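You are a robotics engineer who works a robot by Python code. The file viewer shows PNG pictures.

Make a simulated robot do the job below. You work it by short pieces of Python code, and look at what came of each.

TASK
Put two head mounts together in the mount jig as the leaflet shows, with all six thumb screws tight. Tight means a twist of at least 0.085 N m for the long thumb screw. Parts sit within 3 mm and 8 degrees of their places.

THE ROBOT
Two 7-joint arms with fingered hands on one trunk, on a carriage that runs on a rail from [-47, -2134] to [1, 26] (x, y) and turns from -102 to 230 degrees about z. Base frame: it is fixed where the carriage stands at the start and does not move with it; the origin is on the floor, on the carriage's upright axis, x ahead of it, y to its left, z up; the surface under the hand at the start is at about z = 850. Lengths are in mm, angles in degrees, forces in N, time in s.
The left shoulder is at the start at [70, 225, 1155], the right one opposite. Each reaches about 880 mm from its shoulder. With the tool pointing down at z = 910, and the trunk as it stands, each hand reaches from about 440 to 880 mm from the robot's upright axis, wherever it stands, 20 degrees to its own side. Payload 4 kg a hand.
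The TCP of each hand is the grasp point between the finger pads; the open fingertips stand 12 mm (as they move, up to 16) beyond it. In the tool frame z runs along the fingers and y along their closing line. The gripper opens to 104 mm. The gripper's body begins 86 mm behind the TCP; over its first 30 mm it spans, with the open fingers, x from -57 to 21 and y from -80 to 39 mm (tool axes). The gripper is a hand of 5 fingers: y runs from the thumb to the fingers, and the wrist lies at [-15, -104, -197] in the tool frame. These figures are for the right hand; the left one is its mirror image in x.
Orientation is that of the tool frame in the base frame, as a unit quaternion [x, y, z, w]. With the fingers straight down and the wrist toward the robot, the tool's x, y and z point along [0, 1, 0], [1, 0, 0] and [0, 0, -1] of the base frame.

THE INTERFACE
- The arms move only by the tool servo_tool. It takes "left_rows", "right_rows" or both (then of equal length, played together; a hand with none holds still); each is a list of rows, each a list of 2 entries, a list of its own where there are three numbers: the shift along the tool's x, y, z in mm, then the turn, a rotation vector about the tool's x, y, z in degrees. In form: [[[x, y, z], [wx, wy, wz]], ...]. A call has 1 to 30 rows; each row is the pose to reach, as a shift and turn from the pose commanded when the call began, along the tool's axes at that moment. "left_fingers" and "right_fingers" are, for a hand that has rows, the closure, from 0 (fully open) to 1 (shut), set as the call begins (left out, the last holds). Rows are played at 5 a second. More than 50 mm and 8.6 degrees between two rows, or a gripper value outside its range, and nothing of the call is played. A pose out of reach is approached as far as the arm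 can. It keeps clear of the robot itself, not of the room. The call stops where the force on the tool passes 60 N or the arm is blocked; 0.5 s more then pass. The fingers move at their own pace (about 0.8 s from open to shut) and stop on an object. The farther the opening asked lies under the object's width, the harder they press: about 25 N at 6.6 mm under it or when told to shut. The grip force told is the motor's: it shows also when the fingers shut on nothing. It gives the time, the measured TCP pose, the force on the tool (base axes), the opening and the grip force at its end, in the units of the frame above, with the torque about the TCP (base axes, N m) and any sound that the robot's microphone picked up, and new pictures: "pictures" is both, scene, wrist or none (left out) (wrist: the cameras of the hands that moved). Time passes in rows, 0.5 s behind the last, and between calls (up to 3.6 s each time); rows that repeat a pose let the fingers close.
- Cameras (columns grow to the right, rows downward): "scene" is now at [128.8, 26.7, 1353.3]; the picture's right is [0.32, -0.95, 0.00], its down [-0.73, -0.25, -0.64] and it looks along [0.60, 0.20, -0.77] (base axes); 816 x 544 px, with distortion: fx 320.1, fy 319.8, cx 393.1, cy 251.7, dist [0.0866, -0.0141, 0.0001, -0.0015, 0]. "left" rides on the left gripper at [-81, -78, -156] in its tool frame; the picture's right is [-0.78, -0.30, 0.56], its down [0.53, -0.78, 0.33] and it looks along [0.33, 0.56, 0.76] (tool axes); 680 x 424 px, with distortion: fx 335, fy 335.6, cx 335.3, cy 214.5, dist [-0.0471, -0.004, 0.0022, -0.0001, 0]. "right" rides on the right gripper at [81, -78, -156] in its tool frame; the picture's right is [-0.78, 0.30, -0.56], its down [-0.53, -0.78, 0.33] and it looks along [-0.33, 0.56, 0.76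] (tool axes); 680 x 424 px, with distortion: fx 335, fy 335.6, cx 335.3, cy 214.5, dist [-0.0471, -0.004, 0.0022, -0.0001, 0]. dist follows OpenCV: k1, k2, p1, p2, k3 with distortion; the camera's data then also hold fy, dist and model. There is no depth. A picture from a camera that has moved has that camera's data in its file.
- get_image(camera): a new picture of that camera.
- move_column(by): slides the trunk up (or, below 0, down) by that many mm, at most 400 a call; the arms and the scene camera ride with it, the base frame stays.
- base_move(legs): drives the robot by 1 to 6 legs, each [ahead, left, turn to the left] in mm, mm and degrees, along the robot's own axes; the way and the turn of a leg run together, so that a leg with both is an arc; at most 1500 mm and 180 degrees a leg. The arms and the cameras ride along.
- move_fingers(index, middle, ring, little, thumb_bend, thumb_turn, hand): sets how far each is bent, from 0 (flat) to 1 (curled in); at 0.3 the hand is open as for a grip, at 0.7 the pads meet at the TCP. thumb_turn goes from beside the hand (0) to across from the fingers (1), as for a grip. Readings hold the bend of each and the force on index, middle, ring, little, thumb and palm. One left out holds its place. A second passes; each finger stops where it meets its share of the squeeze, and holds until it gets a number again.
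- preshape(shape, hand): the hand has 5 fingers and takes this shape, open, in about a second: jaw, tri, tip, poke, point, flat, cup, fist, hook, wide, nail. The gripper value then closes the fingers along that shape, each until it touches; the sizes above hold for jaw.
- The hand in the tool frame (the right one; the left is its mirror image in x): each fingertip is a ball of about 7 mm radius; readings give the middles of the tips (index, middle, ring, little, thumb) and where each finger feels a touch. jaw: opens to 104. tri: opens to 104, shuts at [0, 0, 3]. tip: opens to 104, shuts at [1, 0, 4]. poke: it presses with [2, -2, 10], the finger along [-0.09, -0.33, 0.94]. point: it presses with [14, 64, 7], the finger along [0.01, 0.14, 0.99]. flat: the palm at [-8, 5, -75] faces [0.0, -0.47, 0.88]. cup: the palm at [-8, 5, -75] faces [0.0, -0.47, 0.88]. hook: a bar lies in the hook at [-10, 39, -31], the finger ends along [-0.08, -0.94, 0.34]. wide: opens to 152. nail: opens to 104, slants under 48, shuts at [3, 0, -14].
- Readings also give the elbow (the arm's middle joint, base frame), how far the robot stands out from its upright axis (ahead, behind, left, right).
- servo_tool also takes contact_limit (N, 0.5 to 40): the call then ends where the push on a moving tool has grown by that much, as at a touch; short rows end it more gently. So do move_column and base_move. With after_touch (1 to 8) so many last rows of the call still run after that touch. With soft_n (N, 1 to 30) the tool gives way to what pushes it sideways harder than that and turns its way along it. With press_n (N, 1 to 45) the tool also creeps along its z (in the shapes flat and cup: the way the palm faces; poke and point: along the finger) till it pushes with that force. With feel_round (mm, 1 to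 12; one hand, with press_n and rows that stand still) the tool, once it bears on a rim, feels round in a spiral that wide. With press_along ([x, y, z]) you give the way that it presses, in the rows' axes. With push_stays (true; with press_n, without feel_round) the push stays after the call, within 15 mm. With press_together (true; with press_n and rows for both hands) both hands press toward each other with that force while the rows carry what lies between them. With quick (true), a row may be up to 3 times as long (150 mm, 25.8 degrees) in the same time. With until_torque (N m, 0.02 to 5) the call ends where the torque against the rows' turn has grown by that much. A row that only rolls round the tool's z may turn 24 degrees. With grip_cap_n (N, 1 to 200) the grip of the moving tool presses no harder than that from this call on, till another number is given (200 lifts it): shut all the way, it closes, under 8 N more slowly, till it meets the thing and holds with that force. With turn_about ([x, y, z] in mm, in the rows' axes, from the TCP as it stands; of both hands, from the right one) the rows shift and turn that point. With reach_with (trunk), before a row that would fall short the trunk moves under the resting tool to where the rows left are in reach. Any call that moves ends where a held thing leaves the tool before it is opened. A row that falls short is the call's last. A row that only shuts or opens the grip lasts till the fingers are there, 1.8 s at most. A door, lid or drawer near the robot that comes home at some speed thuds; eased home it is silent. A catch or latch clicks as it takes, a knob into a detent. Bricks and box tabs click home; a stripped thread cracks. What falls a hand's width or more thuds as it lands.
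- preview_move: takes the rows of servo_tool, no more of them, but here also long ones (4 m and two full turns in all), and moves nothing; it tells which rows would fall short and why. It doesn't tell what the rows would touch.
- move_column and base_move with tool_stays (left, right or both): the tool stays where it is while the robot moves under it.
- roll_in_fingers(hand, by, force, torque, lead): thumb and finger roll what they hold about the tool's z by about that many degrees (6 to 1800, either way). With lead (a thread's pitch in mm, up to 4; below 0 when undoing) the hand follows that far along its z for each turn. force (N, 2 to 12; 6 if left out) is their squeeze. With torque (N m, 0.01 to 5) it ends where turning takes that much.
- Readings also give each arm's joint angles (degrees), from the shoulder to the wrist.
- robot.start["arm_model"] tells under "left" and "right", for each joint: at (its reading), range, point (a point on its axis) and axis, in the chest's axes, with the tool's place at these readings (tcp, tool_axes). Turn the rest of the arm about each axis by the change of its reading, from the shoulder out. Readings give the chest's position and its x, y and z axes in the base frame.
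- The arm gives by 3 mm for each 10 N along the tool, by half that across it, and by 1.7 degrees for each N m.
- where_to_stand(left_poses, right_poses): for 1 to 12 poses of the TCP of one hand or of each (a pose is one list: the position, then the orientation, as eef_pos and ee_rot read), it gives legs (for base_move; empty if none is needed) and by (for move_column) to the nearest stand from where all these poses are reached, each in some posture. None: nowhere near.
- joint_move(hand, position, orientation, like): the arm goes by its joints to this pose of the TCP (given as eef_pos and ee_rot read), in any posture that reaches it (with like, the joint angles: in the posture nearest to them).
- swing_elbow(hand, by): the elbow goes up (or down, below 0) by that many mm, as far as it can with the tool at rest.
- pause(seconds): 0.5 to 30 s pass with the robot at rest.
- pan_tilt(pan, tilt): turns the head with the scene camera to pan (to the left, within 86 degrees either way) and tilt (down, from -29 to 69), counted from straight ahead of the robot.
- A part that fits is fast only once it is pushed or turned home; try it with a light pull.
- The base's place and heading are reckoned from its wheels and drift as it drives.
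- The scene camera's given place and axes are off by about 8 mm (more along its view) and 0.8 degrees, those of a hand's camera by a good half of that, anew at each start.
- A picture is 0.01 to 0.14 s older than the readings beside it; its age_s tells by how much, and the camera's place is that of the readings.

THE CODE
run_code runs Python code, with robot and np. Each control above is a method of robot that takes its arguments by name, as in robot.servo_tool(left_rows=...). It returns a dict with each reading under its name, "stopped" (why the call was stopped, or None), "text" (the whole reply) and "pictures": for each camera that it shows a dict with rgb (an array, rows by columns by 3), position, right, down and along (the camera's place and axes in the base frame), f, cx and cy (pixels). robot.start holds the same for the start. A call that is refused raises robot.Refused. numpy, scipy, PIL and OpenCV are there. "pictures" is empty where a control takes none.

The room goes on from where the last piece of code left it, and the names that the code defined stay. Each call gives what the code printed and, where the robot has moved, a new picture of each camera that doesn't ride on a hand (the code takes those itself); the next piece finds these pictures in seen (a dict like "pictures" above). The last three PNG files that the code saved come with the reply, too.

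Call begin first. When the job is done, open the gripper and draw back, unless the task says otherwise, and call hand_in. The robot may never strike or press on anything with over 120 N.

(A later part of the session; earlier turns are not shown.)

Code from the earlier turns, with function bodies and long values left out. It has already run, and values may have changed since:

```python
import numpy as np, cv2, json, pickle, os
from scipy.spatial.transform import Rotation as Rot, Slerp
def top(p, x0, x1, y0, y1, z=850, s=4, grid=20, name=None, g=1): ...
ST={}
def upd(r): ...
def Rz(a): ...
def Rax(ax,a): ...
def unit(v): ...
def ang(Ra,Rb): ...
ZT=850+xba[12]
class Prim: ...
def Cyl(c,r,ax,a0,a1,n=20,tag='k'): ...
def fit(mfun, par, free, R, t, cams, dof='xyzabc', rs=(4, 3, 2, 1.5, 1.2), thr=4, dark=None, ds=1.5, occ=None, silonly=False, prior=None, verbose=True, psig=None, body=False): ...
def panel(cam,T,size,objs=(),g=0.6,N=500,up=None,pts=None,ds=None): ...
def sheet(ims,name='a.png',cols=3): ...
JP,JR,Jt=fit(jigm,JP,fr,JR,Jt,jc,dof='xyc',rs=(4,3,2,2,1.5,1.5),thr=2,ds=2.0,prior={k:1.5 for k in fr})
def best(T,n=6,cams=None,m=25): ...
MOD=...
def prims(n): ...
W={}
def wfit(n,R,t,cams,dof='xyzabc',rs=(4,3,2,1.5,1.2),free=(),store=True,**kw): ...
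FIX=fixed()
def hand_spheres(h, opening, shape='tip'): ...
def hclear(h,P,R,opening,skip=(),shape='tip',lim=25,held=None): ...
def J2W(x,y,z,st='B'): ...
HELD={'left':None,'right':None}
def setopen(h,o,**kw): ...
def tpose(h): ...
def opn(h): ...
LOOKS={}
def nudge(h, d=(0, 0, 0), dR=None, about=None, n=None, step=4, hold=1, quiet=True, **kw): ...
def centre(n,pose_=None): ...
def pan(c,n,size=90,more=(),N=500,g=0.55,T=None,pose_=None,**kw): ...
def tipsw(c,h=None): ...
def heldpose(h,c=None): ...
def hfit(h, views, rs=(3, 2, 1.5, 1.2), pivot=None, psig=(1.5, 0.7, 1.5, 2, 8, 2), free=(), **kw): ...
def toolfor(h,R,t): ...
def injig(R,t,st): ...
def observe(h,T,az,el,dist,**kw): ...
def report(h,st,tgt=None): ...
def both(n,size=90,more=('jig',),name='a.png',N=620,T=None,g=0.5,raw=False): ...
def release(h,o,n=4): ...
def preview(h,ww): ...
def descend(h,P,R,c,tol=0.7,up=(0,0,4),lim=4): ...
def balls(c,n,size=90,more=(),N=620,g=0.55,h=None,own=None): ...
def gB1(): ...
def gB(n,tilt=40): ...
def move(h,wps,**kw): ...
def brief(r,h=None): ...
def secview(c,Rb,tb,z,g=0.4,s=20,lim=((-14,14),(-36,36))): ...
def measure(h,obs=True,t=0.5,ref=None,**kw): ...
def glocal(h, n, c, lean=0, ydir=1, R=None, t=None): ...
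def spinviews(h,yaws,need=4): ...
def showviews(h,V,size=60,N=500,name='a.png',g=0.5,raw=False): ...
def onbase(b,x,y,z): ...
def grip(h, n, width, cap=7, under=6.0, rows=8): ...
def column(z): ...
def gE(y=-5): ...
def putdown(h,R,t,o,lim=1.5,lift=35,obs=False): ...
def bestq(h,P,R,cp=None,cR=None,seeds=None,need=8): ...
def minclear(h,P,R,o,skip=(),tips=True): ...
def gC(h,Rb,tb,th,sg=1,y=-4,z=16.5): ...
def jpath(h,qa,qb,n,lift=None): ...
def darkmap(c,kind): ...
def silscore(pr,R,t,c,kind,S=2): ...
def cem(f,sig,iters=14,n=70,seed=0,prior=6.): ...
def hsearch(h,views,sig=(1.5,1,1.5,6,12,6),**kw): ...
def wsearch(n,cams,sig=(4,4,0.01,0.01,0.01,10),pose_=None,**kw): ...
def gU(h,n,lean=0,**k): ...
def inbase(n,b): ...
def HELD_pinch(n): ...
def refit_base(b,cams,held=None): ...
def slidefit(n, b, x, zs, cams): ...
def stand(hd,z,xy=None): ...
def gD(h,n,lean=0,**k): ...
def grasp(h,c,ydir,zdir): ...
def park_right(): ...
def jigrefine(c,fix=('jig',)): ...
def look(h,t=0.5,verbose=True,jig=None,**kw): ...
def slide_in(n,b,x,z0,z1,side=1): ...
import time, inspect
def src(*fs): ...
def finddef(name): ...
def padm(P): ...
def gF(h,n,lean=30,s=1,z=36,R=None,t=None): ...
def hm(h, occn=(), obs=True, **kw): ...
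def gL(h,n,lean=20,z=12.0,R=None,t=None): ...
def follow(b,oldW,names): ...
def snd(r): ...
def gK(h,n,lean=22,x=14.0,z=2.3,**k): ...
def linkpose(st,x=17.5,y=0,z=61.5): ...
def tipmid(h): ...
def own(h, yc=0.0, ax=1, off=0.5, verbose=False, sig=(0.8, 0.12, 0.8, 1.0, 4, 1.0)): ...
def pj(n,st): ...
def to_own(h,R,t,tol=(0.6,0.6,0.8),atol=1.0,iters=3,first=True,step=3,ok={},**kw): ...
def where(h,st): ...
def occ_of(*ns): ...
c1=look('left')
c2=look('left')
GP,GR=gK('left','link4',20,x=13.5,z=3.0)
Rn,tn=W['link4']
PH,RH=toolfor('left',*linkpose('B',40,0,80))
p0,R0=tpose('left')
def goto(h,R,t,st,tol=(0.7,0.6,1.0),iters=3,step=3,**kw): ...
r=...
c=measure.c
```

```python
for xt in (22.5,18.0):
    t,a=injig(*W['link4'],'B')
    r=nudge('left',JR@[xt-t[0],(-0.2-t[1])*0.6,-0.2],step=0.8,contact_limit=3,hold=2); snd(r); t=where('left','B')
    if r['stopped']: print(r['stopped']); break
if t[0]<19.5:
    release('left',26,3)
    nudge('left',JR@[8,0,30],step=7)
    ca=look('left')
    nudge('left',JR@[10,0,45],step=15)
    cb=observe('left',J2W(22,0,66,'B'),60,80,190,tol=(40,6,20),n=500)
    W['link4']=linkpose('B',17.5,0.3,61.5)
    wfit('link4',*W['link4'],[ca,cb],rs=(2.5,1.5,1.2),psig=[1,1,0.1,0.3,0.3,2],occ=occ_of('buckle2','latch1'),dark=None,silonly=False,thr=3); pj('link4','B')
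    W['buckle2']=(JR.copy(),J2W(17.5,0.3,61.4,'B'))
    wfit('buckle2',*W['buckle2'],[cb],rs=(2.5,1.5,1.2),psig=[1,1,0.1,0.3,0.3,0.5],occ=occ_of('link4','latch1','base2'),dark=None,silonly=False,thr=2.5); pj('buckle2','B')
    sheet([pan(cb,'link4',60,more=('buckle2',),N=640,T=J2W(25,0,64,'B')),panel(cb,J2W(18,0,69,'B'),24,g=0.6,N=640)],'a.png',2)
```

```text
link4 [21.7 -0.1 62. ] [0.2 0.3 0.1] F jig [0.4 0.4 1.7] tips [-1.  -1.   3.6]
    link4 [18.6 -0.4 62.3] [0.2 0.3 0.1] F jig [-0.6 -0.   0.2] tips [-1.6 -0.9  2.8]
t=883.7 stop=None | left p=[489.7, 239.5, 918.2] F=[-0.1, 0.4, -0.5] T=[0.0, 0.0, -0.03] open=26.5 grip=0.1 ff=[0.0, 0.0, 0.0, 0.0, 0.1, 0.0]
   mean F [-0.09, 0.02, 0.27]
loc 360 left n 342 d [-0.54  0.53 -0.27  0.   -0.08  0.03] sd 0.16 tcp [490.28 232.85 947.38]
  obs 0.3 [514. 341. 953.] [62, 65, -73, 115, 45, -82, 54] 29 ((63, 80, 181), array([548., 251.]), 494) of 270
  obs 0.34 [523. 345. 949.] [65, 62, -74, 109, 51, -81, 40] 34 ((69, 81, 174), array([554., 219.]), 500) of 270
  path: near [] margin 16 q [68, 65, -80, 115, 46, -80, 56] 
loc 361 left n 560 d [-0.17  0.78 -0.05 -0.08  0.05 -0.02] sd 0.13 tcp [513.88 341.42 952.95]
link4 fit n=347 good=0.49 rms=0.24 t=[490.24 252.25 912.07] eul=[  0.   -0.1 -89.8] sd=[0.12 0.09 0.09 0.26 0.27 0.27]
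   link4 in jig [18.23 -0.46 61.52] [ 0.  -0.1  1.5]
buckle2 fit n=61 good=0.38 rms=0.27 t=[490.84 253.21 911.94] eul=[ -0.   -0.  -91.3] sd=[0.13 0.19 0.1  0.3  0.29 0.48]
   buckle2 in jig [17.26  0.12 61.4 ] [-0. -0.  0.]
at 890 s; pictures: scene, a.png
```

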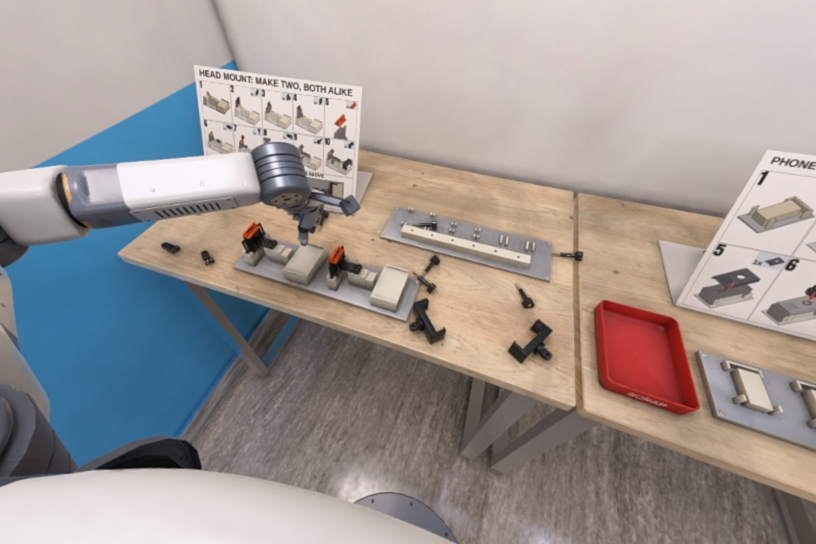

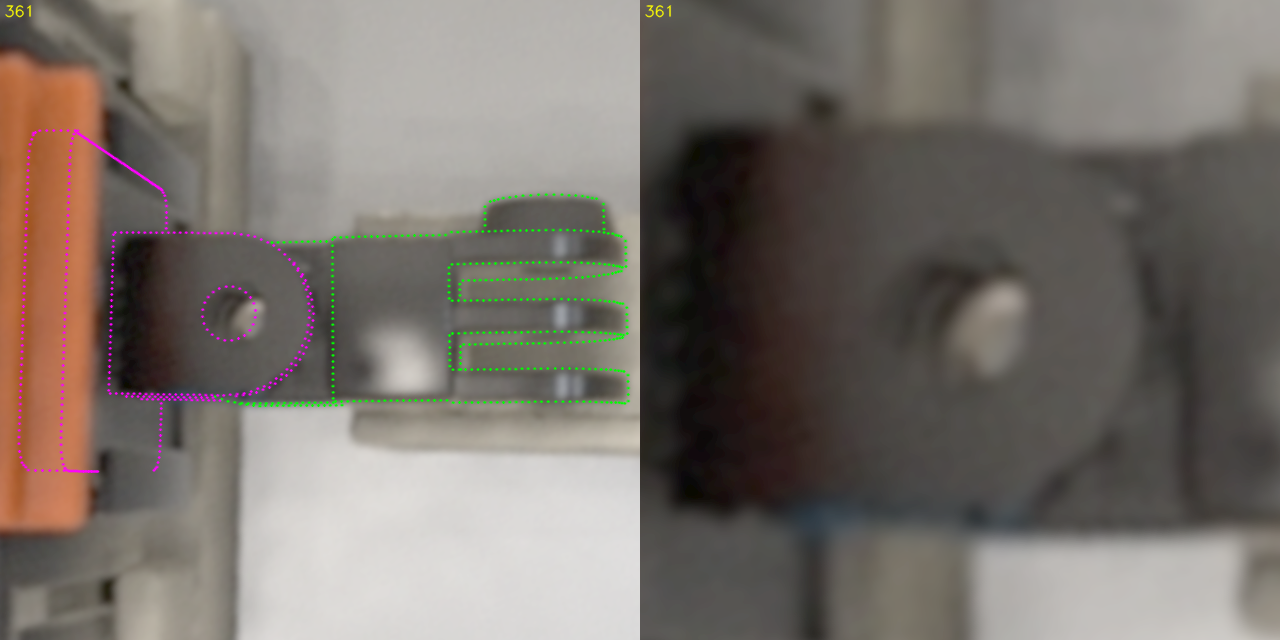

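```python
W['buckle2']=(JR.copy(),J2W(17.7,0.1,61.4,'B'))
def gS(h,n,zp=18,lean=35,s=1,up=None,R=None,t=None):
    # pinch across a lying screw's shaft at zp from the shoulder; the wrist leans toward the head
    Rb,tb=W[n] if R is None else (R,t); a=Rb[:,2]; ah=unit([a[0],a[1],0]); y=np.cross([0,0,1],ah)*s; c=tb+a*zp; l=np.radians(lean)
    if up is not None: c=c+np.cross(a,np.cross([0,0,1],ah))*up
    return grasp(h,c,y,-np.cos(l)*np.array([0,0,1.])-np.sin(l)*ah)
for n in ['screw%d'%i for i in range(1,7)]:
    R,t=W[n]; a=R[:,2]; print(n,t.round(1),'az',round(np.degrees(np.arctan2(a[1],a[0]))),'el',round(np.degrees(np.arcsin(a[2])),1),'h18',round((t+a*18)[2]-ZT,1))
def selfclear(h,n,P,R,o):
    S,r,nm=hand_spheres(h,o,'tip'); Rb,tb=W[n]; X=(P+S@R.T-tb)@Rb; rad=np.hypot(X[:,0],X[:,1])
    d=np.hypot(np.maximum(rad-12,0),np.maximum(np.maximum(31.7-X[:,2],X[:,2]-42.6),0))-r; i=d.argmin(); return round(d[i],1),nm[i]
for s in (1,-1):
  for lean in (20,30,40,50):
    out=[]
    for zp in (12,16,20,23):
        P,R=gS('left','screw3',zp,lean,s,up=1.0); cl_=[x for x in hclear('left',P,R,7,skip=('screw3','screw4','jig')) if x[2]=='table']
        out.append((zp,selfclear('left','screw3',P,R,7),cl_[0][:2],[x[:2] for x in cl_ if x[1] not in('thumb','index')][:1]))
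    print(s,lean,*out,sep='\n    ')
```

```text
screw1 [629.7 390.4 855.2] az 10 el 8.6 h18 7.3
screw2 [ 588.8 -109.6  855.5] az -153 el 7.4 h18 7.3
screw3 [572.1  95.  855.2] az -19 el 8.5 h18 7.3
screw4 [542.3 104.6 868.9] az -112 el -11.9 h18 14.6
screw5 [705.3 146.1 863.8] az -81 el 8.0 h18 15.7
screw6 [ 719.5 -189.4  855.2] az -83 el 7.2 h18 6.9
1
    20
    (12, (np.float64(7.2), np.str_('thumb')), (-1.6, 'thumb'), [(11.9, 'index2')])
    (16, (np.float64(3.8), np.str_('thumb')), (-1.0, 'thumb'), [(12.5, 'index2')])
    (20, (np.float64(0.5), np.str_('thumb')), (-0.4, 'thumb'), [(13.1, 'index2')])
    (23, (np.float64(-1.9), np.str_('thumb')), (0.0, 'thumb'), [(13.6, 'index2')])
1
    30
    (12, (np.float64(5.2), np.str_('thumb')), (-1.7, 'thumb'), [(10.8, 'index2')])
    (16, (np.float64(2.3), np.str_('thumb')), (-1.1, 'thumb'), [(11.4, 'index2')])
    (20, (np.float64(-0.5), np.str_('thumb')), (-0.5, 'thumb'), [(12.0, 'index2')])
    (23, (np.float64(-2.9), np.str_('thumb')), (-0.0, 'thumb'), [(12.4, 'index2')])
1
    40
    (12, (np.float64(3.4), np.str_('thumb')), (-1.5, 'thumb'), [(9.3, 'index2')])
    (16, (np.float64(0.9), np.str_('thumb')), (-0.9, 'thumb'), [(9.9, 'index2')])
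    (20, (np.float64(-1.6), np.str_('thumb')), (-0.3, 'thumb'), [(10.5, 'index2')])
    (23, (np.float64(-3.7), np.str_('thumb')), (0.1, 'thumb'), [(11.0, 'index2')])
1
    50
    (12, (np.float64(1.8), np.str_('thumb')), (-1.1, 'thumb'), [(7.6, 'index2')])
    (16, (np.float64(-0.3), np.str_('thumb')), (-0.5, 'thumb'), [(8.2, 'index2')])
    (20, (np.float64(-2.6), np.str_('thumb')), (0.0, 'thumb'), [(8.8, 'index2')])
    (23, (np.float64(-4.4), np.str_('thumb')), (0.5, 'thumb'), [(9.2, 'index2')])
-1
    20
    (12, (np.float64(6.7), np.str_('mid')), (-1.6, 'thumb'), [(12.6, 'index2')])
    (16, (np.float64(5.0), np.str_('thumb')), (-1.0, 'thumb'), [(13.1, 'index2')])
    (20, (np.float64(1.4), np.str_('thumb')), (-0.4, 'thumb'), [(13.7, 'index2')])
    (23, (np.float64(-1.1), np.str_('thumb')), (0.0, 'thumb'), [(14.2, 'index2')])
-1
    30
    (12, (np.float64(1.9), np.str_('mid')), (-1.7, 'thumb'), [(11.7, 'index2')])
    (16, (np.float64(2.5), np.str_('mid')), (-1.1, 'thumb'), [(12.3, 'index2')])
    (20, (np.float64(0.2), np.str_('thumb')), (-0.5, 'thumb'), [(12.9, 'index2')])
    (23, (np.float64(-2.2), np.str_('thumb')), (-0.0, 'thumb'), [(13.3, 'index2')])
-1
    40
    (12, (np.float64(-2.8), np.str_('mid')), (-1.5, 'thumb'), [(9.1, 'little')])
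    (16, (np.float64(-0.1), np.str_('mid')), (-0.9, 'thumb'), [(9.7, 'little')])
    (20, (np.float64(-0.8), np.str_('thumb')), (-0.3, 'thumb'), [(10.3, 'little')])
    (23, (np.float64(-3.1), np.str_('thumb')), (0.1, 'thumb'), [(10.7, 'little')])
-1
    50
    (12, (np.float64(-3.6), np.str_('mid')), (-2.6, 'little'), [(-2.6, 'little')])
    (16, (np.float64(0.4), np.str_('mid')), (-2.0, 'little'), [(-2.0, 'little')])
    (20, (np.float64(-1.9), np.str_('thumb')), (-1.4, 'little'), [(-1.4, 'little')])
    (23, (np.float64(-3.9), np.str_('thumb')), (-1.0, 'little'), [(-1.0, 'little')])
at 890 s; pictures: none, as the robot has not moved
```

```python
for n in ['screw%d'%i for i in range(1,7)]:
    print(n)
    for h in ('left','right'):
        for s in (1,-1):
            o=[]
            for lean in (10,30):
                P,R=gS(h,n,17,lean,s,up=1.5); q=[x for x in bestq(h,P,R) if x[1][5]<0]
                cl_=[x for x in hclear(h,P,R,18,skip=(n,)) if not(x[2]=='table' and x[1] in('thumb','index'))]
                o.append((lean,q[:1],cl_[:1]))
            if o[0][1] or o[1][1]: print('   ',h,s,'yaw',round(np.degrees(np.arctan2(R[1,1],R[0,1]))),o)
```

```text
screw1
    left 1 yaw 100 [(10, [(20, [74, 21, -95, 32, 60, -95, 111])], [(-19.4, 'cam', 'leaf')]), (30, [], [(-32.7, 'cam', 'leaf')])]
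screw2
    left 1 yaw -63 [(10, [(31, [64, 8, -85, 77, 49, -49, 8])], [(14.3, 'index2', 'table')]), (30, [(29, [62, 6, -90, 83, 21, -57, 20])], [(12.3, 'index2', 'table')])]
    right 1 yaw -63 [(10, [(15, [66, 23, -92, 92, 35, -100, 137])], [(14.4, 'index2', 'table')]), (30, [(23, [12, 0, -26, 102, -32, -85, 95])], [(5.3, 'little', 'clamp2')])]
    right -1 yaw 117 [(10, [(40, [58, 30, -66, 69, 99, -75, -93])], [(13.9, 'index2', 'table')]), (30, [(60, [50, 40, -64, 84, 100, -55, -104])], [(11.8, 'index2', 'table')])]
screw3
    left 1 yaw 71 [(10, [(12, [76, 5, -103, 61, 62, -103, 128])], [(14.3, 'index2', 'table')]), (30, [(8, [72, -15, -104, 19, 64, -107, 97])], [(12.4, 'index2', 'table')])]
    left -1 yaw -109 [(10, [(30, [67, 14, -75, 41, 107, -85, -85])], [(14.6, 'index2', 'table')]), (30, [], [(-2.2, 'little', 'rack')])]
    right 1 yaw 71 [(10, [(30, [61, 7, -72, 57, 85, -56, -30])], [(13.5, 'little', 'rack')]), (30, [(17, [68, -6, -82, 20, 121, -69, -50])], [(-8.2, 'little', 'rack')])]
screw4
    left 1 yaw -22 [(10, [(36, [59, 36, -84, 108, 26, -70, 54])], [(-3.0, 'thumb', 'jig')]), (30, [(32, [76, 24, -110, 106, 24, -83, 67])], [(-2.5, 'thumb', 'jig')])]
    left -1 yaw 158 [(10, [(7, [77, 2, -105, 50, 99, -108, -150])], [(-1.2, 'index', 'jig')]), (30, [(3, [77, -7, -113, 43, 93, -112, -140])], [(-1.3, 'index', 'jig')])]
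    right 1 yaw -22 [(10, [(27, [67, 4, -95, 88, 29, -88, 115])], [(-3.6, 'thumb', 'jig')]), (30, [(38, [54, 15, -87, 98, 10, -76, 122])], [(-3.1, 'thumb', 'jig')])]
    right -1 yaw 158 [(10, [(17, [68, -6, -78, 38, 103, -90, -121])], [(-1.2, 'index', 'jig')]), (30, [(30, [60, 7, -71, 58, 104, -78, -129])], [(-1.4, 'index', 'jig')])]
screw5
    left 1 yaw 9 [(10, [(41, [76, 18, -98, 64, 43, -64, 69])], [(-7.4, 'thumb', 'rack')]), (30, [(28, [68, 5, -86, 50, 25, -80, 54])], [(-7.3, 'thumb', 'rack')])]
    right 1 yaw 9 [(10, [(13, [72, -10, -93, 34, 57, -43, 53])], [(-8.1, 'thumb', 'rack')]), (30, [(21, [65, -2, -78, 40, 65, -32, 43])], [(-8.0, 'thumb', 'rack')])]
screw6
    right 1 yaw 7 [(10, [(57, [69, 34, -87, 61, 71, -37, 29])], [(14.1, 'index2', 'table')]), (30, [], [(-4.6, 'wrist', 'leaf2')])]
at 890 s; pictures: none, as the robot has not moved
```

```python
ims=[]
for n in ['screw4','screw5','screw1','screw6']:
    cs=best(centre(n),2)
    ims+=[pan(c,n,110,more=('jig','rack'),g=0.6,N=400) for c in cs]
sheet(ims,'a.png',4)
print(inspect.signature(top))
pr,Rk,tk=FIX['rack']
for p in pr[6:]: print(p.tag,p.V.min(0).round(1),p.V.max(0).round(1))
print(Rot.from_matrix(Rk).as_euler('xyz',degrees=True))
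pr,Rk,tk=FIX['jig']; p=pr[0]; print(p.tag,p.V.min(0).round(1),p.V.max(0).round(1))
for n in ('screw4','screw3'): print(n,(JR.T@(W[n][1]-Jt)).round(1),(JR.T@W[n][0][:,2]).round(2))
pr,Rk,tk=FIX['rack']; n='screw5'; print(n,(Rk.T@(W[n][1]-tk)).round(1),(Rk.T@W[n][0][:,2]).round(2))
```

```text
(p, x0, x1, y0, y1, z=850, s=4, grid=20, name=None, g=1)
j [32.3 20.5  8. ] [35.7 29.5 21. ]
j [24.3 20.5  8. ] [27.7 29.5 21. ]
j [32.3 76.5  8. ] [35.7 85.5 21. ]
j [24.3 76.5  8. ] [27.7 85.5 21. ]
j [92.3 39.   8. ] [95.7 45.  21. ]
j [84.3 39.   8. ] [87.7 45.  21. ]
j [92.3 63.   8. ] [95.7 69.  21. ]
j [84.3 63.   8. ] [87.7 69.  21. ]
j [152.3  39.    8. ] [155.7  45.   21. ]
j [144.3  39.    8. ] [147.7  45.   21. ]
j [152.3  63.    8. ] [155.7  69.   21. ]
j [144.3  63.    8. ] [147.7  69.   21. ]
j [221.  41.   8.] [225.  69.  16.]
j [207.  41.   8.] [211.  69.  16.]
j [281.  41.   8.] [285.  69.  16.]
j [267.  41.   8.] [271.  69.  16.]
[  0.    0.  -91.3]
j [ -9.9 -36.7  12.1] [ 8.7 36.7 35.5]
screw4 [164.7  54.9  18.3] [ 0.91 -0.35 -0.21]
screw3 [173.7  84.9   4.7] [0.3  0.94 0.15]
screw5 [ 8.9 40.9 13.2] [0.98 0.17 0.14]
at 890 s; pictures: a.png
```

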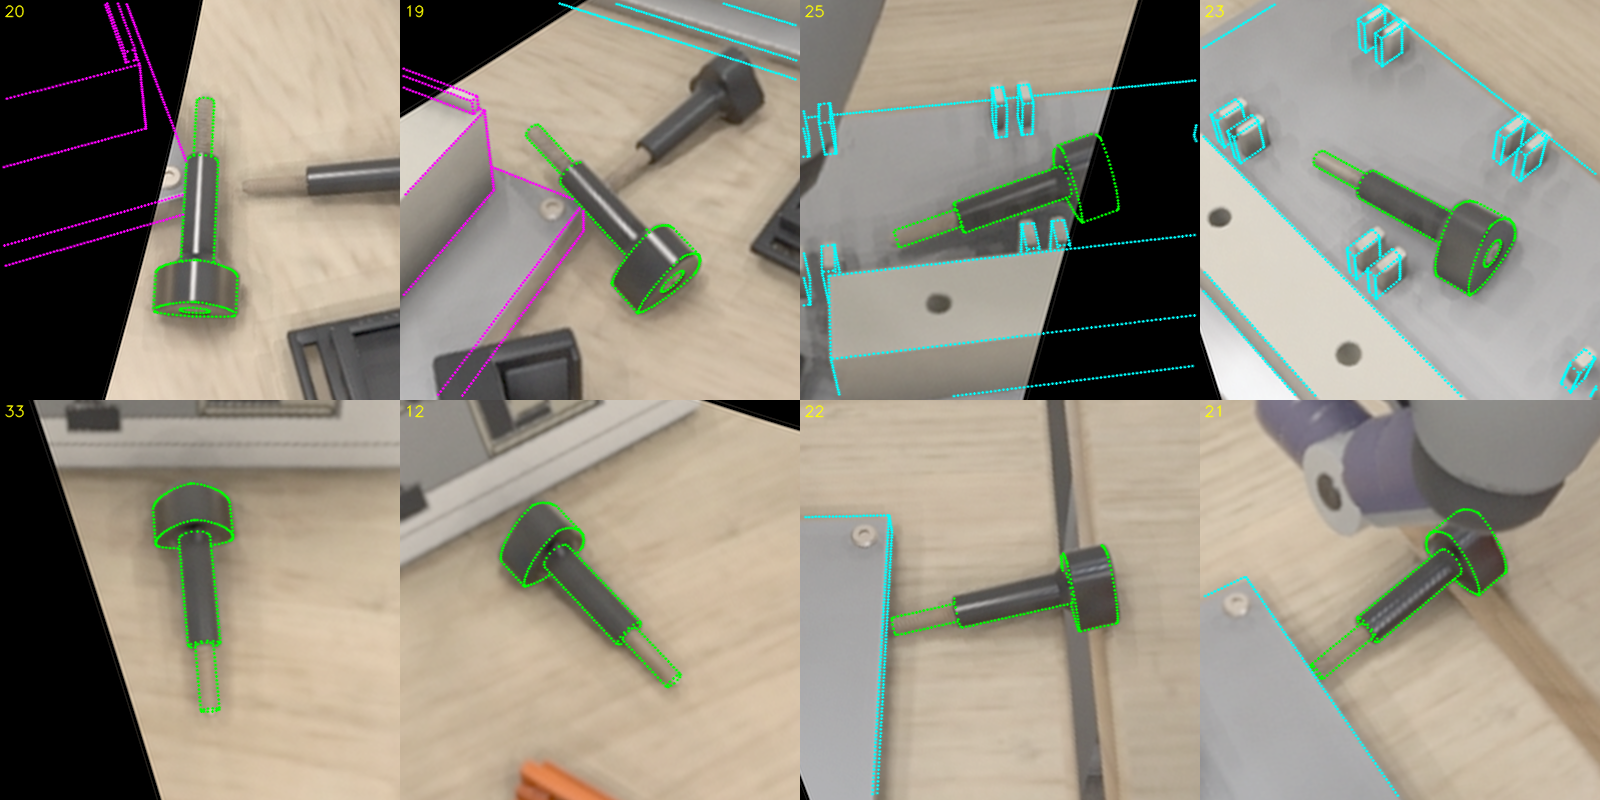

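```python
RH_=[np.array([664.6,155.9,880.5])+FIX['rack'][1]@[50*k,0,0] for k in range(6)]
def upright(h,n,P,R,hole,psi,depth=10,tilt=0):
    # the tool pose that stands the screw (gripped at P,R) in the hole, the pinch axis at azimuth psi
    Rs,ts=W[n]; Rh=R.T@Rs; th=R.T@(ts-P); return upright_h(Rh,th,hole,psi,depth)
def upright_h(Rh,th,hole,psi,depth=10):
    a=Rh[:,2]; y=unit(np.array([0,1.,0])-a*a[1]); M=np.array([y,np.cross(a,y),a]).T
    Rw=Rz(psi)@M.T; return np.array(hole)+[0,0,18-depth]-Rw@th,Rw
def okq(h,P,R):
    q=[x for x in bestq(h,P,R) if x[1][5]<-8 and x[1][1]<95]; return q[0] if q else None
t0=time.time()
for h,s,lean in (('left',1,30),('left',1,10),('left',-1,10),('right',1,10),('right',-1,30)):
    P,R=gS(h,'screw2',17,lean,s,up=1.5); print(h,s,lean)
    for k in ((0,2,4) if h=='left' else (3,5)):
        o=[]
        for psi in range(-180,180,30):
            P2,R2=upright(h,'screw2',P,R,RH_[k],psi); c_=hclear(h,P2,R2,7,skip=('screw2',)); c0=c_[0][0] if c_ else 25
            if c0<5: continue
            q=okq(h,P2,R2)
            if q: o.append((psi,q[0],c0))
        print('   hole',k,[(int(a),int(b),float(c)) for a,b,c in o])
print(time.time()-t0)
```

```text
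left 1 30
   hole 0 [(-30, 28, 16.5), (0, 62, 16.6), (30, 50, 7.8), (60, 41, 16.5), (90, 24, 16.5), (120, 11, 16.5)]
   hole 2 [(-30, 39, 10.6), (0, 60, 12.7), (30, 51, 12.8), (60, 37, 16.5), (90, 18, 16.5), (120, 5, 16.5)]
   hole 4 [(-30, 32, 16.5), (0, 49, 12.7), (30, 41, 12.8), (60, 27, 16.5), (90, 7, 16.5)]
left 1 10
   hole 0 [(120, 6, 7.8)]
   hole 2 []
   hole 4 [(60, 17, 9.7)]
left -1 10
   hole 0 []
   hole 2 []
   hole 4 []
right 1 10
   hole 3 []
   hole 5 []
right -1 30
   hole 3 [(-90, 13, 16.8), (-60, 27, 16.8), (-30, 41, 12.3), (0, 53, 13.5), (30, 36, 16.8)]
   hole 5 [(-120, 10, 16.8), (-90, 21, 16.8), (-60, 39, 16.8), (-30, 49, 16.8), (0, 64, 16.9), (30, 39, 16.8)]
14.965715646743774
at 890 s; pictures: none, as the robot has not moved
```

```python
setopen('left',19)
GP,GR=gS('left','screw2',16,30,1,up=1.5); p0,R0=tpose('left')
move('left',[(p0+[10,-10,70],R0),(np.array([580,100,1030.]),GR),(GP+[0,0,140],GR),(GP+[0,0,55],GR)])
c1=look('left')
move('left',[(GP+[0,0,22],GR)],step=8)
c2=look('left')
wfit('screw2',*W['screw2'],[c1,c2],psig=[2,2,0.3,1.5,1.5,3],rs=(3,2,1.5,1.2))
print(ST['left_joint angles'])
sheet([pan(c1,'screw2',90,more=(),N=460),balls(c2,'screw2',90,N=460),panel(c1,centre('screw2'),90,g=0.45,N=460)],'a.png',3)
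```

```text
path: near [] margin 25 q [63, 7, -84, 88, 25, -64, 15] 
loc 362 left n 415 d [-0.24  1.23  0.54 -0.06  0.02  0.09] sd 0.11 tcp [ 574.5  -116.41  917.69]
  path: near [] margin 30 q [63, 7, -89, 86, 23, -59, 20] 
loc 363 left n 272 d [-0.97  0.05 -0.05 -0.09 -0.12  0.02] sd 0.12 tcp [ 574.54 -119.02  885.68]
screw2 fit n=270 good=0.41 rms=0.26 t=[ 588.52 -109.73  855.49] eul=[-34.6 -81.2  62. ] sd=[0.42 0.2  0.28 1.24 0.78 0.38]
[66.4, 6.6, -93.0, 85.1, 25.2, -57.5, 22.6]
at 900 s; pictures: scene, a.png
```

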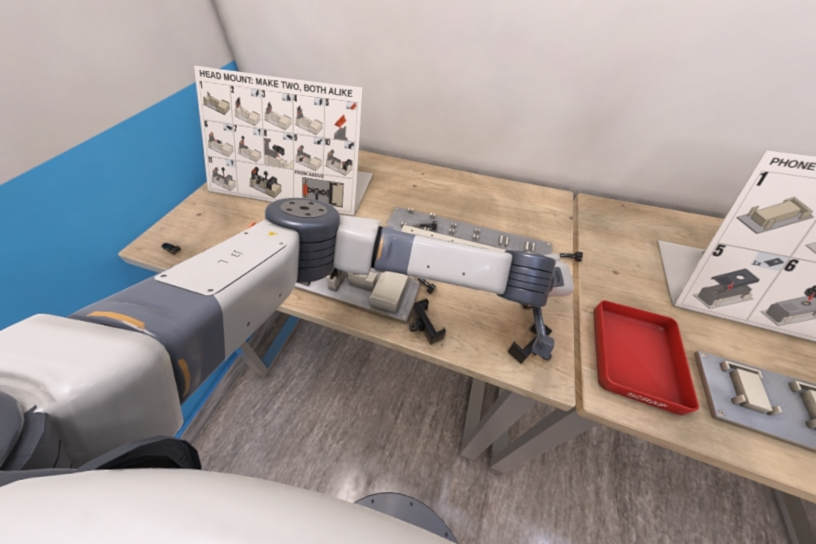

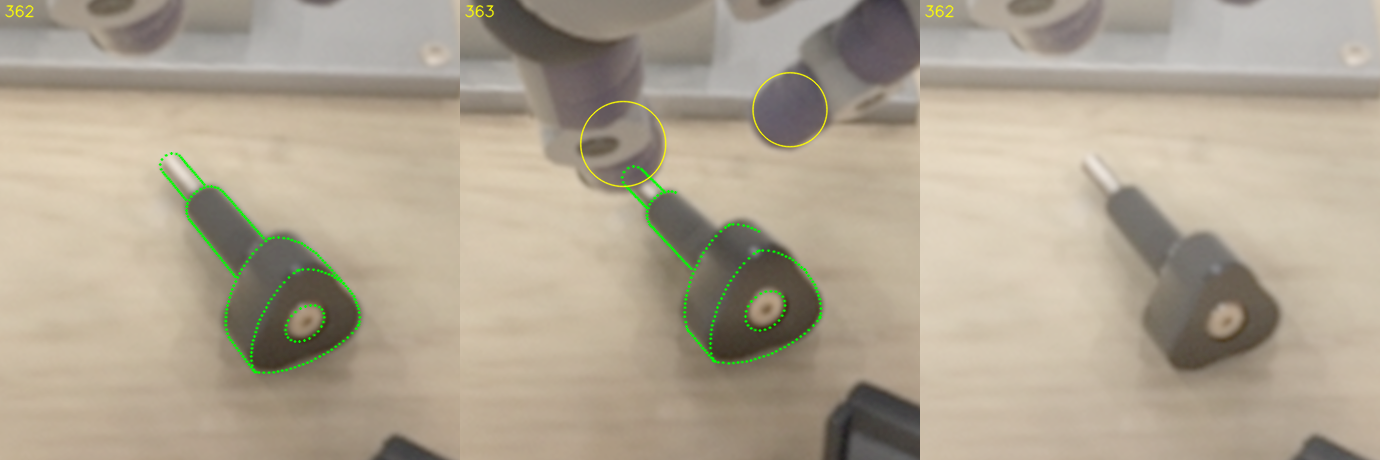

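```python
GP,GR=gS('left','screw2',16,30,1,up=3.5)
c=descend('left',GP,GR,c2,tol=0.9)
def tips_rel(n,c):
    R,t=W[n]; a=R[:,2]; l=unit(np.cross([0,0,1],a)); u=np.cross(a,l); o=[np.array([(x-t)@a,(x-t)@l,(x-t)@u]).round(1) for x in tipsw(c)]
    print('   tips (along, side, up)',o,'heights',[round(x[2]-ZT,1) for x in tipsw(c)]); return o
tips_rel('screw2',c)
r=nudge('left',[0,0,-4],step=0.5,contact_limit=1.2,quiet=False,hold=2)
c=look('left',verbose=False); tips_rel('screw2',c); print(ST['left_mean force'],ST['left_finger forces'])
sheet([balls(c,'screw2',80,N=560)],'a.png',1)
```

```text
servo 364 n 202 err [-0.66  0.03 -4.65] 0.11
   servo 365 n 184 err [ 0.42 -0.76  0.05] 0.12
   tips (along, side, up) [array([16. , 16.4,  3.6]), array([ 15.5, -16.9,   4.6])] heights [np.float64(10.5), np.float64(11.4)]
t=904.3 stop=stopped in row 6 (left hand): the force on the tool changed by as much as was asked | left p=[573.7, -118.5, 862.0] F=[-0.1, 0.0, -0.1] T=[0.01, 0.0, 0.01] open=20.7 grip=0.0 ff=[0.0, 0.1, 0.0, 0.0, 0.1, 0.0]
   tips (along, side, up) [array([15.7, 17. ,  3.5]), array([ 15.1, -16.3,   3.3])] heights [np.float64(10.4), np.float64(10.1)]
[-0.1, -0.22, -0.18] [0.1, 0.0, 0.0, 0.0, 0.0, 0.0]
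at 905 s; pictures: scene, a.png
```

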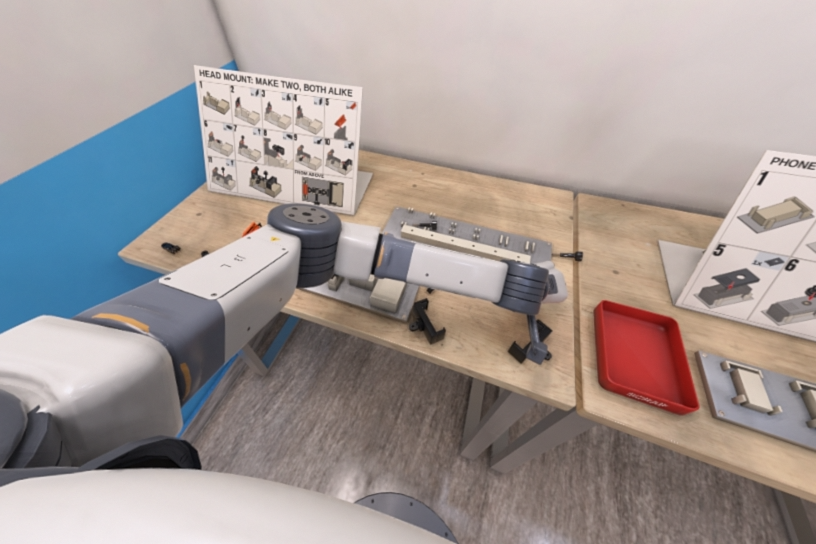

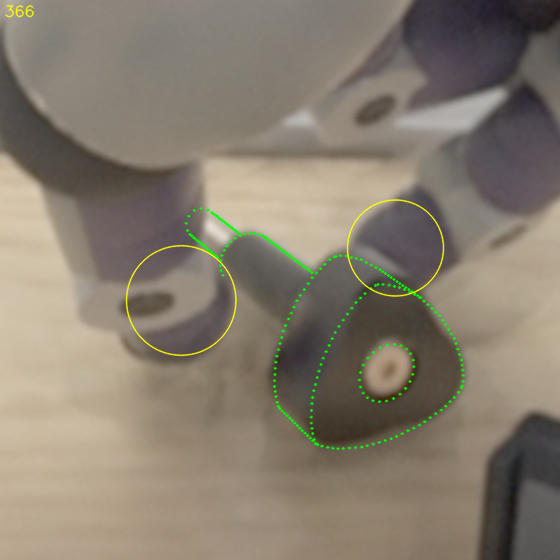

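```python
r=nudge('left',[0,0,-2.2],step=0.5,contact_limit=2.2,quiet=False,hold=3)
c=look('left',verbose=False); tips_rel('screw2',c); print(ST['left_mean force'],ST['left_finger forces'],ST.get('left_touch'))
```

```text
t=906.7 stop=stopped in row 7 (left hand): the force on the tool changed by as much as was asked | left p=[573.5, -117.9, 862.2] F=[-0.9, 0.6, 1.2] T=[0.02, -0.01, 0.01] open=20.7 grip=0.1 ff=[0.0, 0.0, 0.1, 0.0, 1.2, 0.1]
   mean F [-0.87, 0.16, 2.37]
   tips (along, side, up) [array([16.4, 17.6,  3.3]), array([ 16.2, -17.7,   3. ])] heights [np.float64(10.3), np.float64(10.0)]
[0.5, 0.67, 1.31] [0.0, 0.1, 0.1, 0.0, 1.3, 0.0] [None, None, None, None, [-2.9, -21.6, 11.7]]
at 907 s; pictures: scene
```

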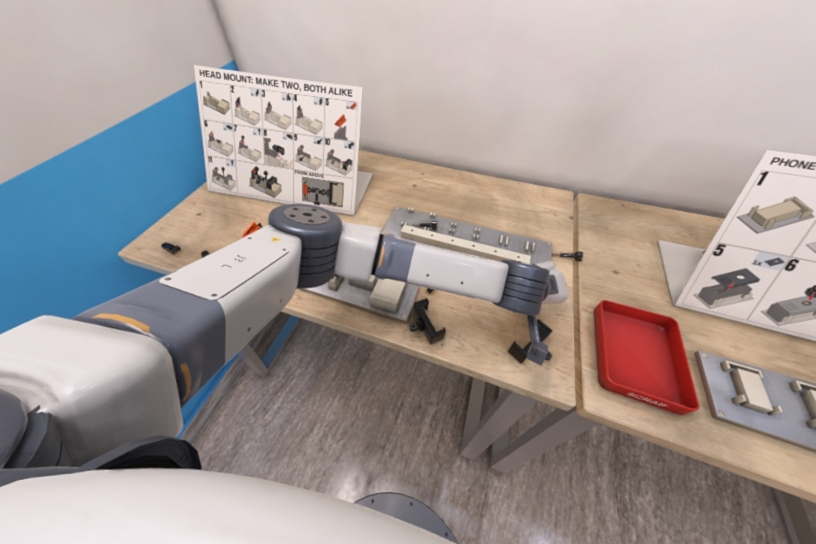

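```python
Rs,ts=W['screw2']; ah=unit([Rs[0,2],Rs[1,2],0]); th_=tipsw(c)[1]; ix=tipsw(c)[0]
sg=1 if (Rax(ah,5)@(ix-th_))[2]<(ix-th_)[2] else -1
r=nudge('left',[0,0,0.3],Rax(ah,5*sg),about=th_,n=5,hold=3,quiet=False)
c=look('left',verbose=False); tips_rel('screw2',c); print(ST['left_mean force'],ST['left_finger forces'],ST.get('left_touch'))
```

```text
t=909.1 stop=None | left p=[573.0, -118.5, 863.3] F=[0.2, -0.6, 3.7] T=[-0.04, -0.02, -0.04] open=19.0 grip=0.0 ff=[3.2, 0.0, 0.0, 0.0, 0.0, 0.0]
   mean F [-0.02, -0.73, 4.29]
   tips (along, side, up) [array([15.6, 18. ,  1.5]), array([ 16.5, -15.5,   5.5])] heights [np.float64(8.4), np.float64(12.4)]
[-0.55, -0.69, 3.42] [3.4, 0.0, 0.0, 0.0, 0.0, 0.0] [[-3.9, 17.9, 11.5], None, None, None, None]
at 910 s; pictures: scene
```

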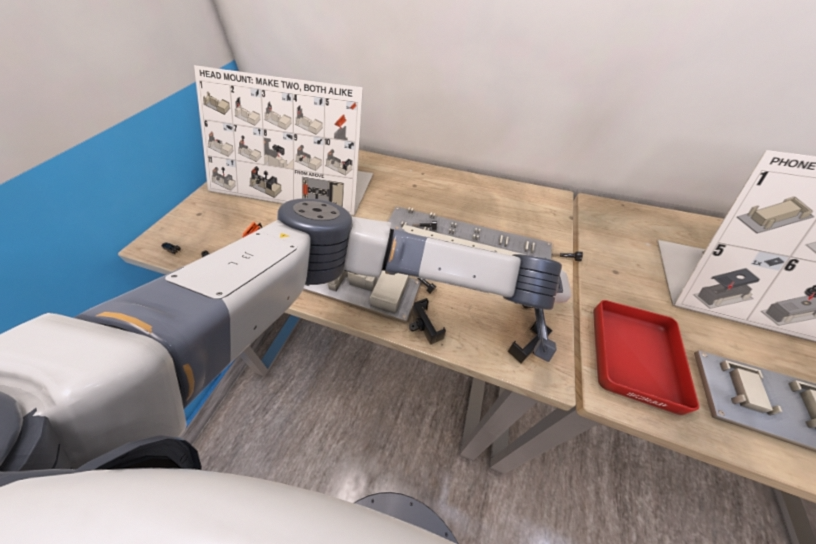

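```python
ix=tipsw(c)[0]
r=nudge('left',ah*1.5+[0,0,0.7],Rax(ah,-3*sg),about=ix,n=4,hold=3,quiet=False)
c=look('left',verbose=False); tips_rel('screw2',c); print(ST['left_mean force'],ST['left_finger forces'],ST.get('left_touch'))
c=grip('left','screw2',8.9,cap=5,under=5.5,rows=10); tips_rel('screw2',c)
r=nudge('left',[0,0,5],step=1.2,quiet=False,hold=5); print(ST['left_touch'],ST['left_fingertips'][0],ST['left_fingertips'][4])
c=look('left',verbose=False); W['screw2']=heldpose('left') if 0 else W['screw2']
measure('left',obs=False,ref=False,verbose=True)
both('screw2',80,more=(),raw=True,N=520)
```

```text
t=911.1 stop=None | left p=[573.8, -119.8, 863.9] F=[0.0, 1.0, 5.1] T=[-0.05, -0.05, 0.05] open=19.5 grip=0.1 ff=[5.0, 0.1, 0.2, 0.0, 0.0, 0.0]
   mean F [0.67, 1.22, 5.4]
   tips (along, side, up) [array([15.4, 17. ,  2.5]), array([ 16.1, -14.8,   3.5])] heights [np.float64(9.4), np.float64(10.4)]
[0.7, 1.55, 5.2] [5.2, 0.0, 0.0, 0.1, 0.1, 0.1] [[-3.1, 17.0, 11.8], None, None, None, None]
t=914.6 stop=None | left p=[574.1, -120.8, 862.6] F=[0.1, -0.4, 5.6] T=[-0.02, -0.02, 0.02] open=5.1 grip=3.3 ff=[7.1, 0.0, 0.0, 0.0, 1.2, 0.0]
   mean F [0.9, -0.73, 5.87]
   tips [-0.6, 8.7, 4.9] [-0.2, -11.9, 3.0] ['left_touch: [[-2.8, 10.1, 11.4], -, -, -, [-1.6, -5.5, 4.1]]']
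   tips (along, side, up) [array([16.8, 11.5,  1.3]), array([17.6, -9. ,  3.7])] heights [np.float64(8.3), np.float64(10.8)]
t=917.1 stop=None | left p=[573.2, -119.2, 865.5] F=[1.0, -0.6, -0.4] T=[0.02, 0.03, 0.01] open=1.7 grip=1.9 ff=[2.9, 0.0, 0.1, 0.1, 2.5, 0.0]
   mean F [0.01, -0.09, -0.1]
[[-2.2, 3.4, 6.7], None, None, None, [-2.7, -6.1, 5.2]] [-0.6, 8.7, 4.9] [-1.0, -11.0, 2.4]
hfit screw2 good 0.03 pinch in part [ 3.   -3.15 17.1 ] change rot [ 0.   0.2 -0.1] pos [-0.16  0.02 -0.05] sd [1.1  0.6  1.37 1.86 3.64 1.75] {}
at 918 s; pictures: scene, a.png
```

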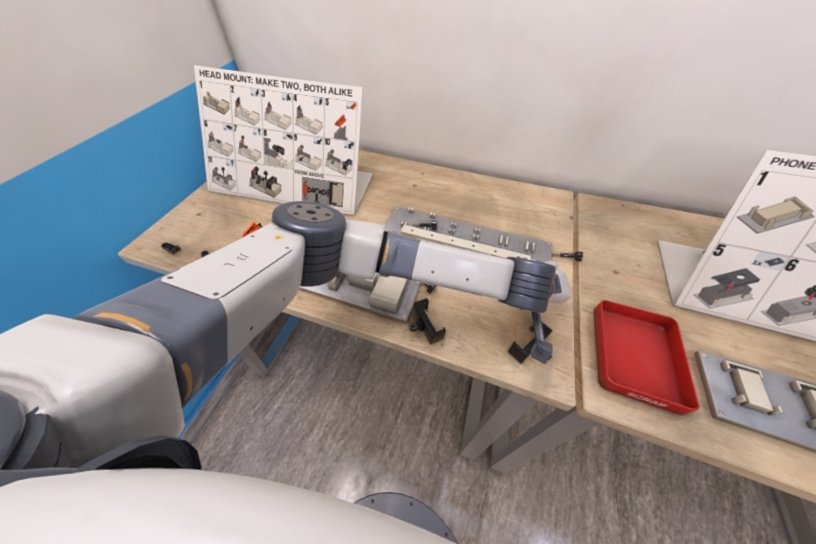

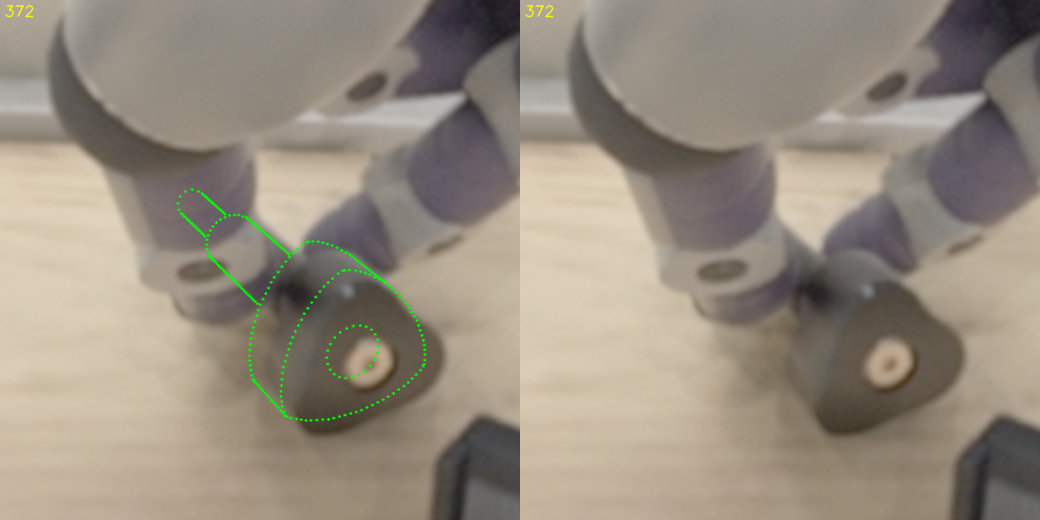

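```python
r=nudge('left',[0,0,6],step=1.5,quiet=False,hold=3); print(ST['left_touch'],ST['left_fingertips'][0],ST['left_fingertips'][4])
c3=look('left',verbose=False)
r=upd(robot.pause(seconds=3)); brief(r,'left'); print(ST['left_touch'],ST['left_fingertips'][0],ST['left_fingertips'][4])
c4=look('left',verbose=False)
T=c4['tp']+c4['tR']@[0,0,3]
sheet([panel(c3,T,80,g=0.5,N=520),panel(c4,T,80,g=0.5,N=520)],'a.png',2)
```

```text
t=919.6 stop=None | left p=[571.8, -119.1, 871.8] F=[0.7, 0.1, -0.2] T=[-0.01, 0.0, 0.0] open=6.0 grip=2.7 ff=[2.9, 0.1, 0.0, 0.0, 2.9, 0.1]
   mean F [-0.13, -0.28, -0.27]
[[-2.1, 3.2, 4.5], None, None, None, [-1.6, -6.1, 5.0]] [-1.9, 7.5, 4.2] [-1.0, -11.0, 2.4]
t=923.1 stop=None | left p=[571.8, -119.0, 871.6] F=[0.1, 1.0, -0.8] T=[-0.01, -0.03, 0.02] open=6.0 grip=3.2 ff=[3.0, 0.0, 0.1, 0.1, 2.9, 0.0]
   mean F [-0.21, 0.18, -0.15]
[[-2.5, 3.3, 4.9], None, None, None, [-2.7, -5.9, 5.6]] [-1.9, 7.5, 4.2] [-1.0, -11.0, 2.4]
at 924 s; pictures: scene, a.png
```

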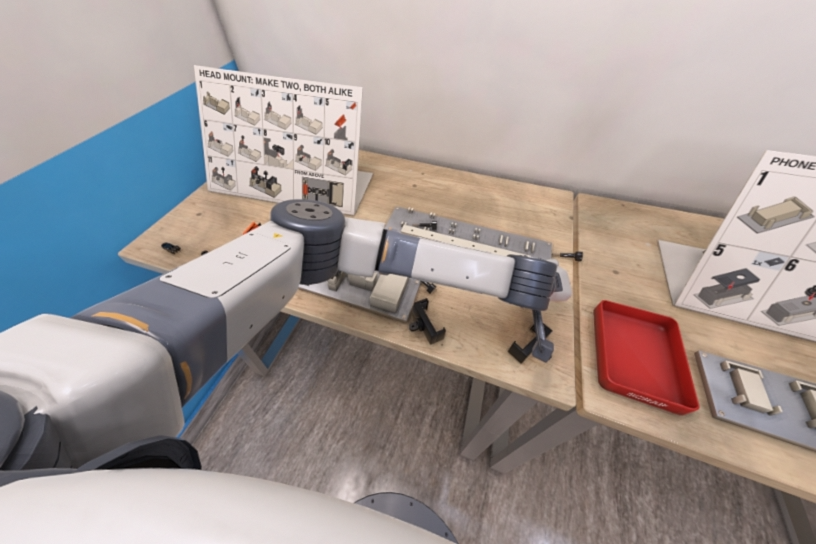

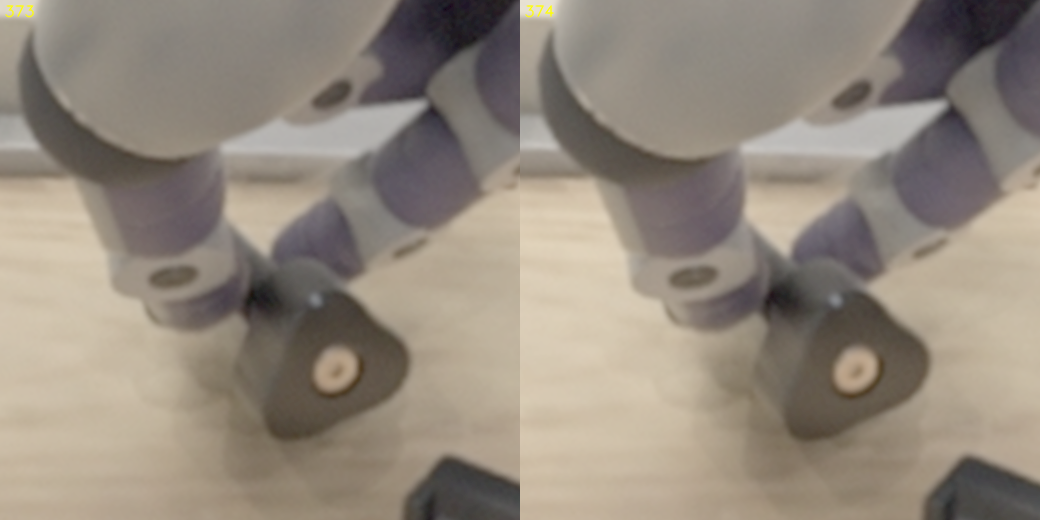

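```python
print(finddef('hsearch')); print(finddef('silscore'))
nudge('left',[0,0,25],step=5)
c=look('left',verbose=False)
n,Rh,th=HELD['left']; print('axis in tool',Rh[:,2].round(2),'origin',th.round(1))
```

```text
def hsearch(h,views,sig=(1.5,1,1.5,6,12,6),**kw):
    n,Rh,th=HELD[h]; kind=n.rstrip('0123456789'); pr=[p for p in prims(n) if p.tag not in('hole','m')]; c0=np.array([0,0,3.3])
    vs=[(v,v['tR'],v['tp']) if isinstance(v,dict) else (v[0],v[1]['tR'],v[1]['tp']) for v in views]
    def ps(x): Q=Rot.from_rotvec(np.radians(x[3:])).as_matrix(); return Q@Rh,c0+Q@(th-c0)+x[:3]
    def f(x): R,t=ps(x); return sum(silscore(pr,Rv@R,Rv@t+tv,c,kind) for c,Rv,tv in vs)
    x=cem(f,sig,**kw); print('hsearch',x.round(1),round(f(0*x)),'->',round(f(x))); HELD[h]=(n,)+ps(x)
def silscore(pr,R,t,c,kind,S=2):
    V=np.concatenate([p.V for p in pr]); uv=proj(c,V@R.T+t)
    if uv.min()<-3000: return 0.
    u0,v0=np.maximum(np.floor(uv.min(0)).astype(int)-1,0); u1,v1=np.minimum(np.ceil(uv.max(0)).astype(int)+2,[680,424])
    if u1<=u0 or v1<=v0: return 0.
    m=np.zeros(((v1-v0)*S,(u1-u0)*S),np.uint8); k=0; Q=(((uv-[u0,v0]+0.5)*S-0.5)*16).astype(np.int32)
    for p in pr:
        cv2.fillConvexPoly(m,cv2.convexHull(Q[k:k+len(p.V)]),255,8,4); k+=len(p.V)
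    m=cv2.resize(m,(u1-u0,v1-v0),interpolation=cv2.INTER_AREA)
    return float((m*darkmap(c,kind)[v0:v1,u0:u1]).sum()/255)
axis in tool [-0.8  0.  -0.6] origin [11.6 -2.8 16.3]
at 926 s; pictures: scene
```

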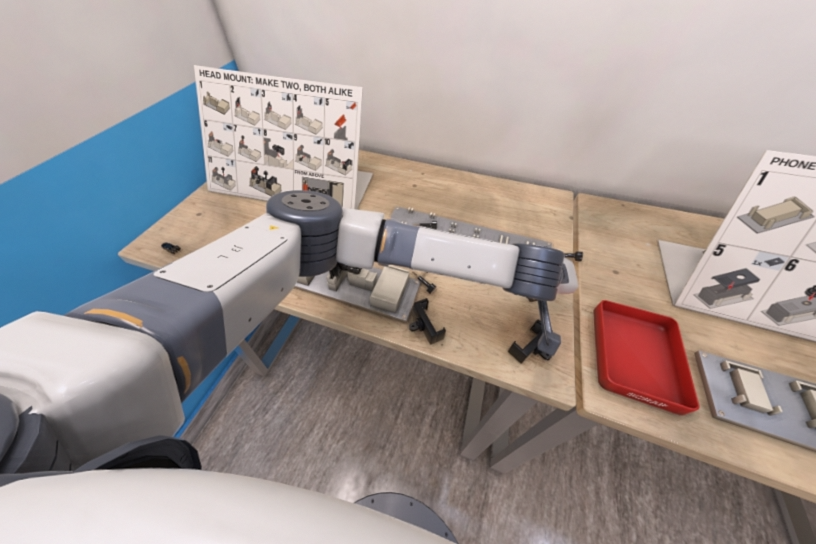

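```python
def screwm(P):
    a=np.radians(np.arange(0,360,10.)); r=P['hm']+P['ha']*np.cos(3*a)+P['hb']*np.cos(6*a)
    poly=np.c_[r*np.cos(a),r*np.sin(a)]
    return [Cyl((0,0),P['mr'],2,-P['ml'],0,12,'m'),Cyl((0,0),P['sr'],2,0,P['h0'],16),Prim(poly,2,P['h0'],P['h1']),Cyl((0,0),P['cr'],2,P['h0']+1,P['h1'],12,'hole')]
PS=dict(MOD['screw'][1]); PS['hb']=0.1; OLDSCREW=MOD['screw']; MOD['screw']=(screwm,PS)
S2=(Rs,ts)
Q,R,t=fit(screwm,PS,['hm','ha','hb'],Rs,ts,[c1,c2,LOOKS[366]],rs=(3,2,1.5,1.2,1),psig=[1,1,0.3,3,3,3],dark=90,silonly=True)
PS.update(Q)
def ssearch(h,views,sig=(1.5,0.8,1.5,8,5,25),**kw):
    n,Rh,th=HELD[h]; pr=[p for p in prims(n) if p.tag not in('hole','m')]; c0=np.array([0,0,3.3])
    vs=[(v,v['tR'],v['tp']) if isinstance(v,dict) else (v[0],v[1]['tR'],v[1]['tp']) for v in views]
    a=Rh[:,2]; u=unit(np.cross(a,[0,1,0]))
    def ps(x): Q=Rax([0,1,0],x[3])@Rax(u,x[4]); return Q@Rh@Rz(x[5]),c0+Q@(th-c0)+x[:3]
    def f(x): R,t=ps(x); return sum(silscore(pr,Rv@R,Rv@t+tv,c,'screw') for c,Rv,tv in vs)-2*np.sum((x[:5]/np.array(sig[:5]))**2)
    x=cem(f,sig,**kw); print('ssearch',x.round(1),round(f(0*x)),'->',round(f(x))); HELD[h]=(n,)+ps(x)
n,Rh,th=HELD['left']; HELD['left']=(n,Rh,th+[0,1.6,0])
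ssearch('left',[c]); hfit('left',[c],verbose=True,psig=(1,0.3,1,5,8,5)); measure.c=c; measure.co=None
n,Rh,th=HELD['left']; print('axis in tool',Rh[:,2].round(2),'origin',th.round(1))
W['tmp']=(R,t); MOD['tmp']=MOD['screw']; im=pan(c2,'tmp',60,more=(),N=520); del W['tmp']
sheet([im,pan(c,'screw2',70,more=(),N=520)],'a.png',2)
```

```text
fit n=211 good=0.47 rms=0.22 t=[ 588.47 -109.76  855.56] eul=[-34.8 -81.4  62.6] sd=[0.49 0.25 0.27 2.63 1.45 0.6 ]
   hm=11.31(1.24) ha=1.34(1.58) hb=-0.05(0.90)
ssearch [-0.1  0.4  0.6 10.5  5.9  3.9] 1047 -> 1255
hfit screw2 good 0.17 pinch in part [ 3.72 -1.48 17.35] change rot [-0.7 -0.8  1.3] pos [ 0.08 -0.    0.01] sd [0.52 0.27 0.68 3.26 2.   1.7 ] {}
axis in tool [-0.89  0.08 -0.46] origin [13.5 -2.1 14.7]
at 926 s; pictures: a.png
```

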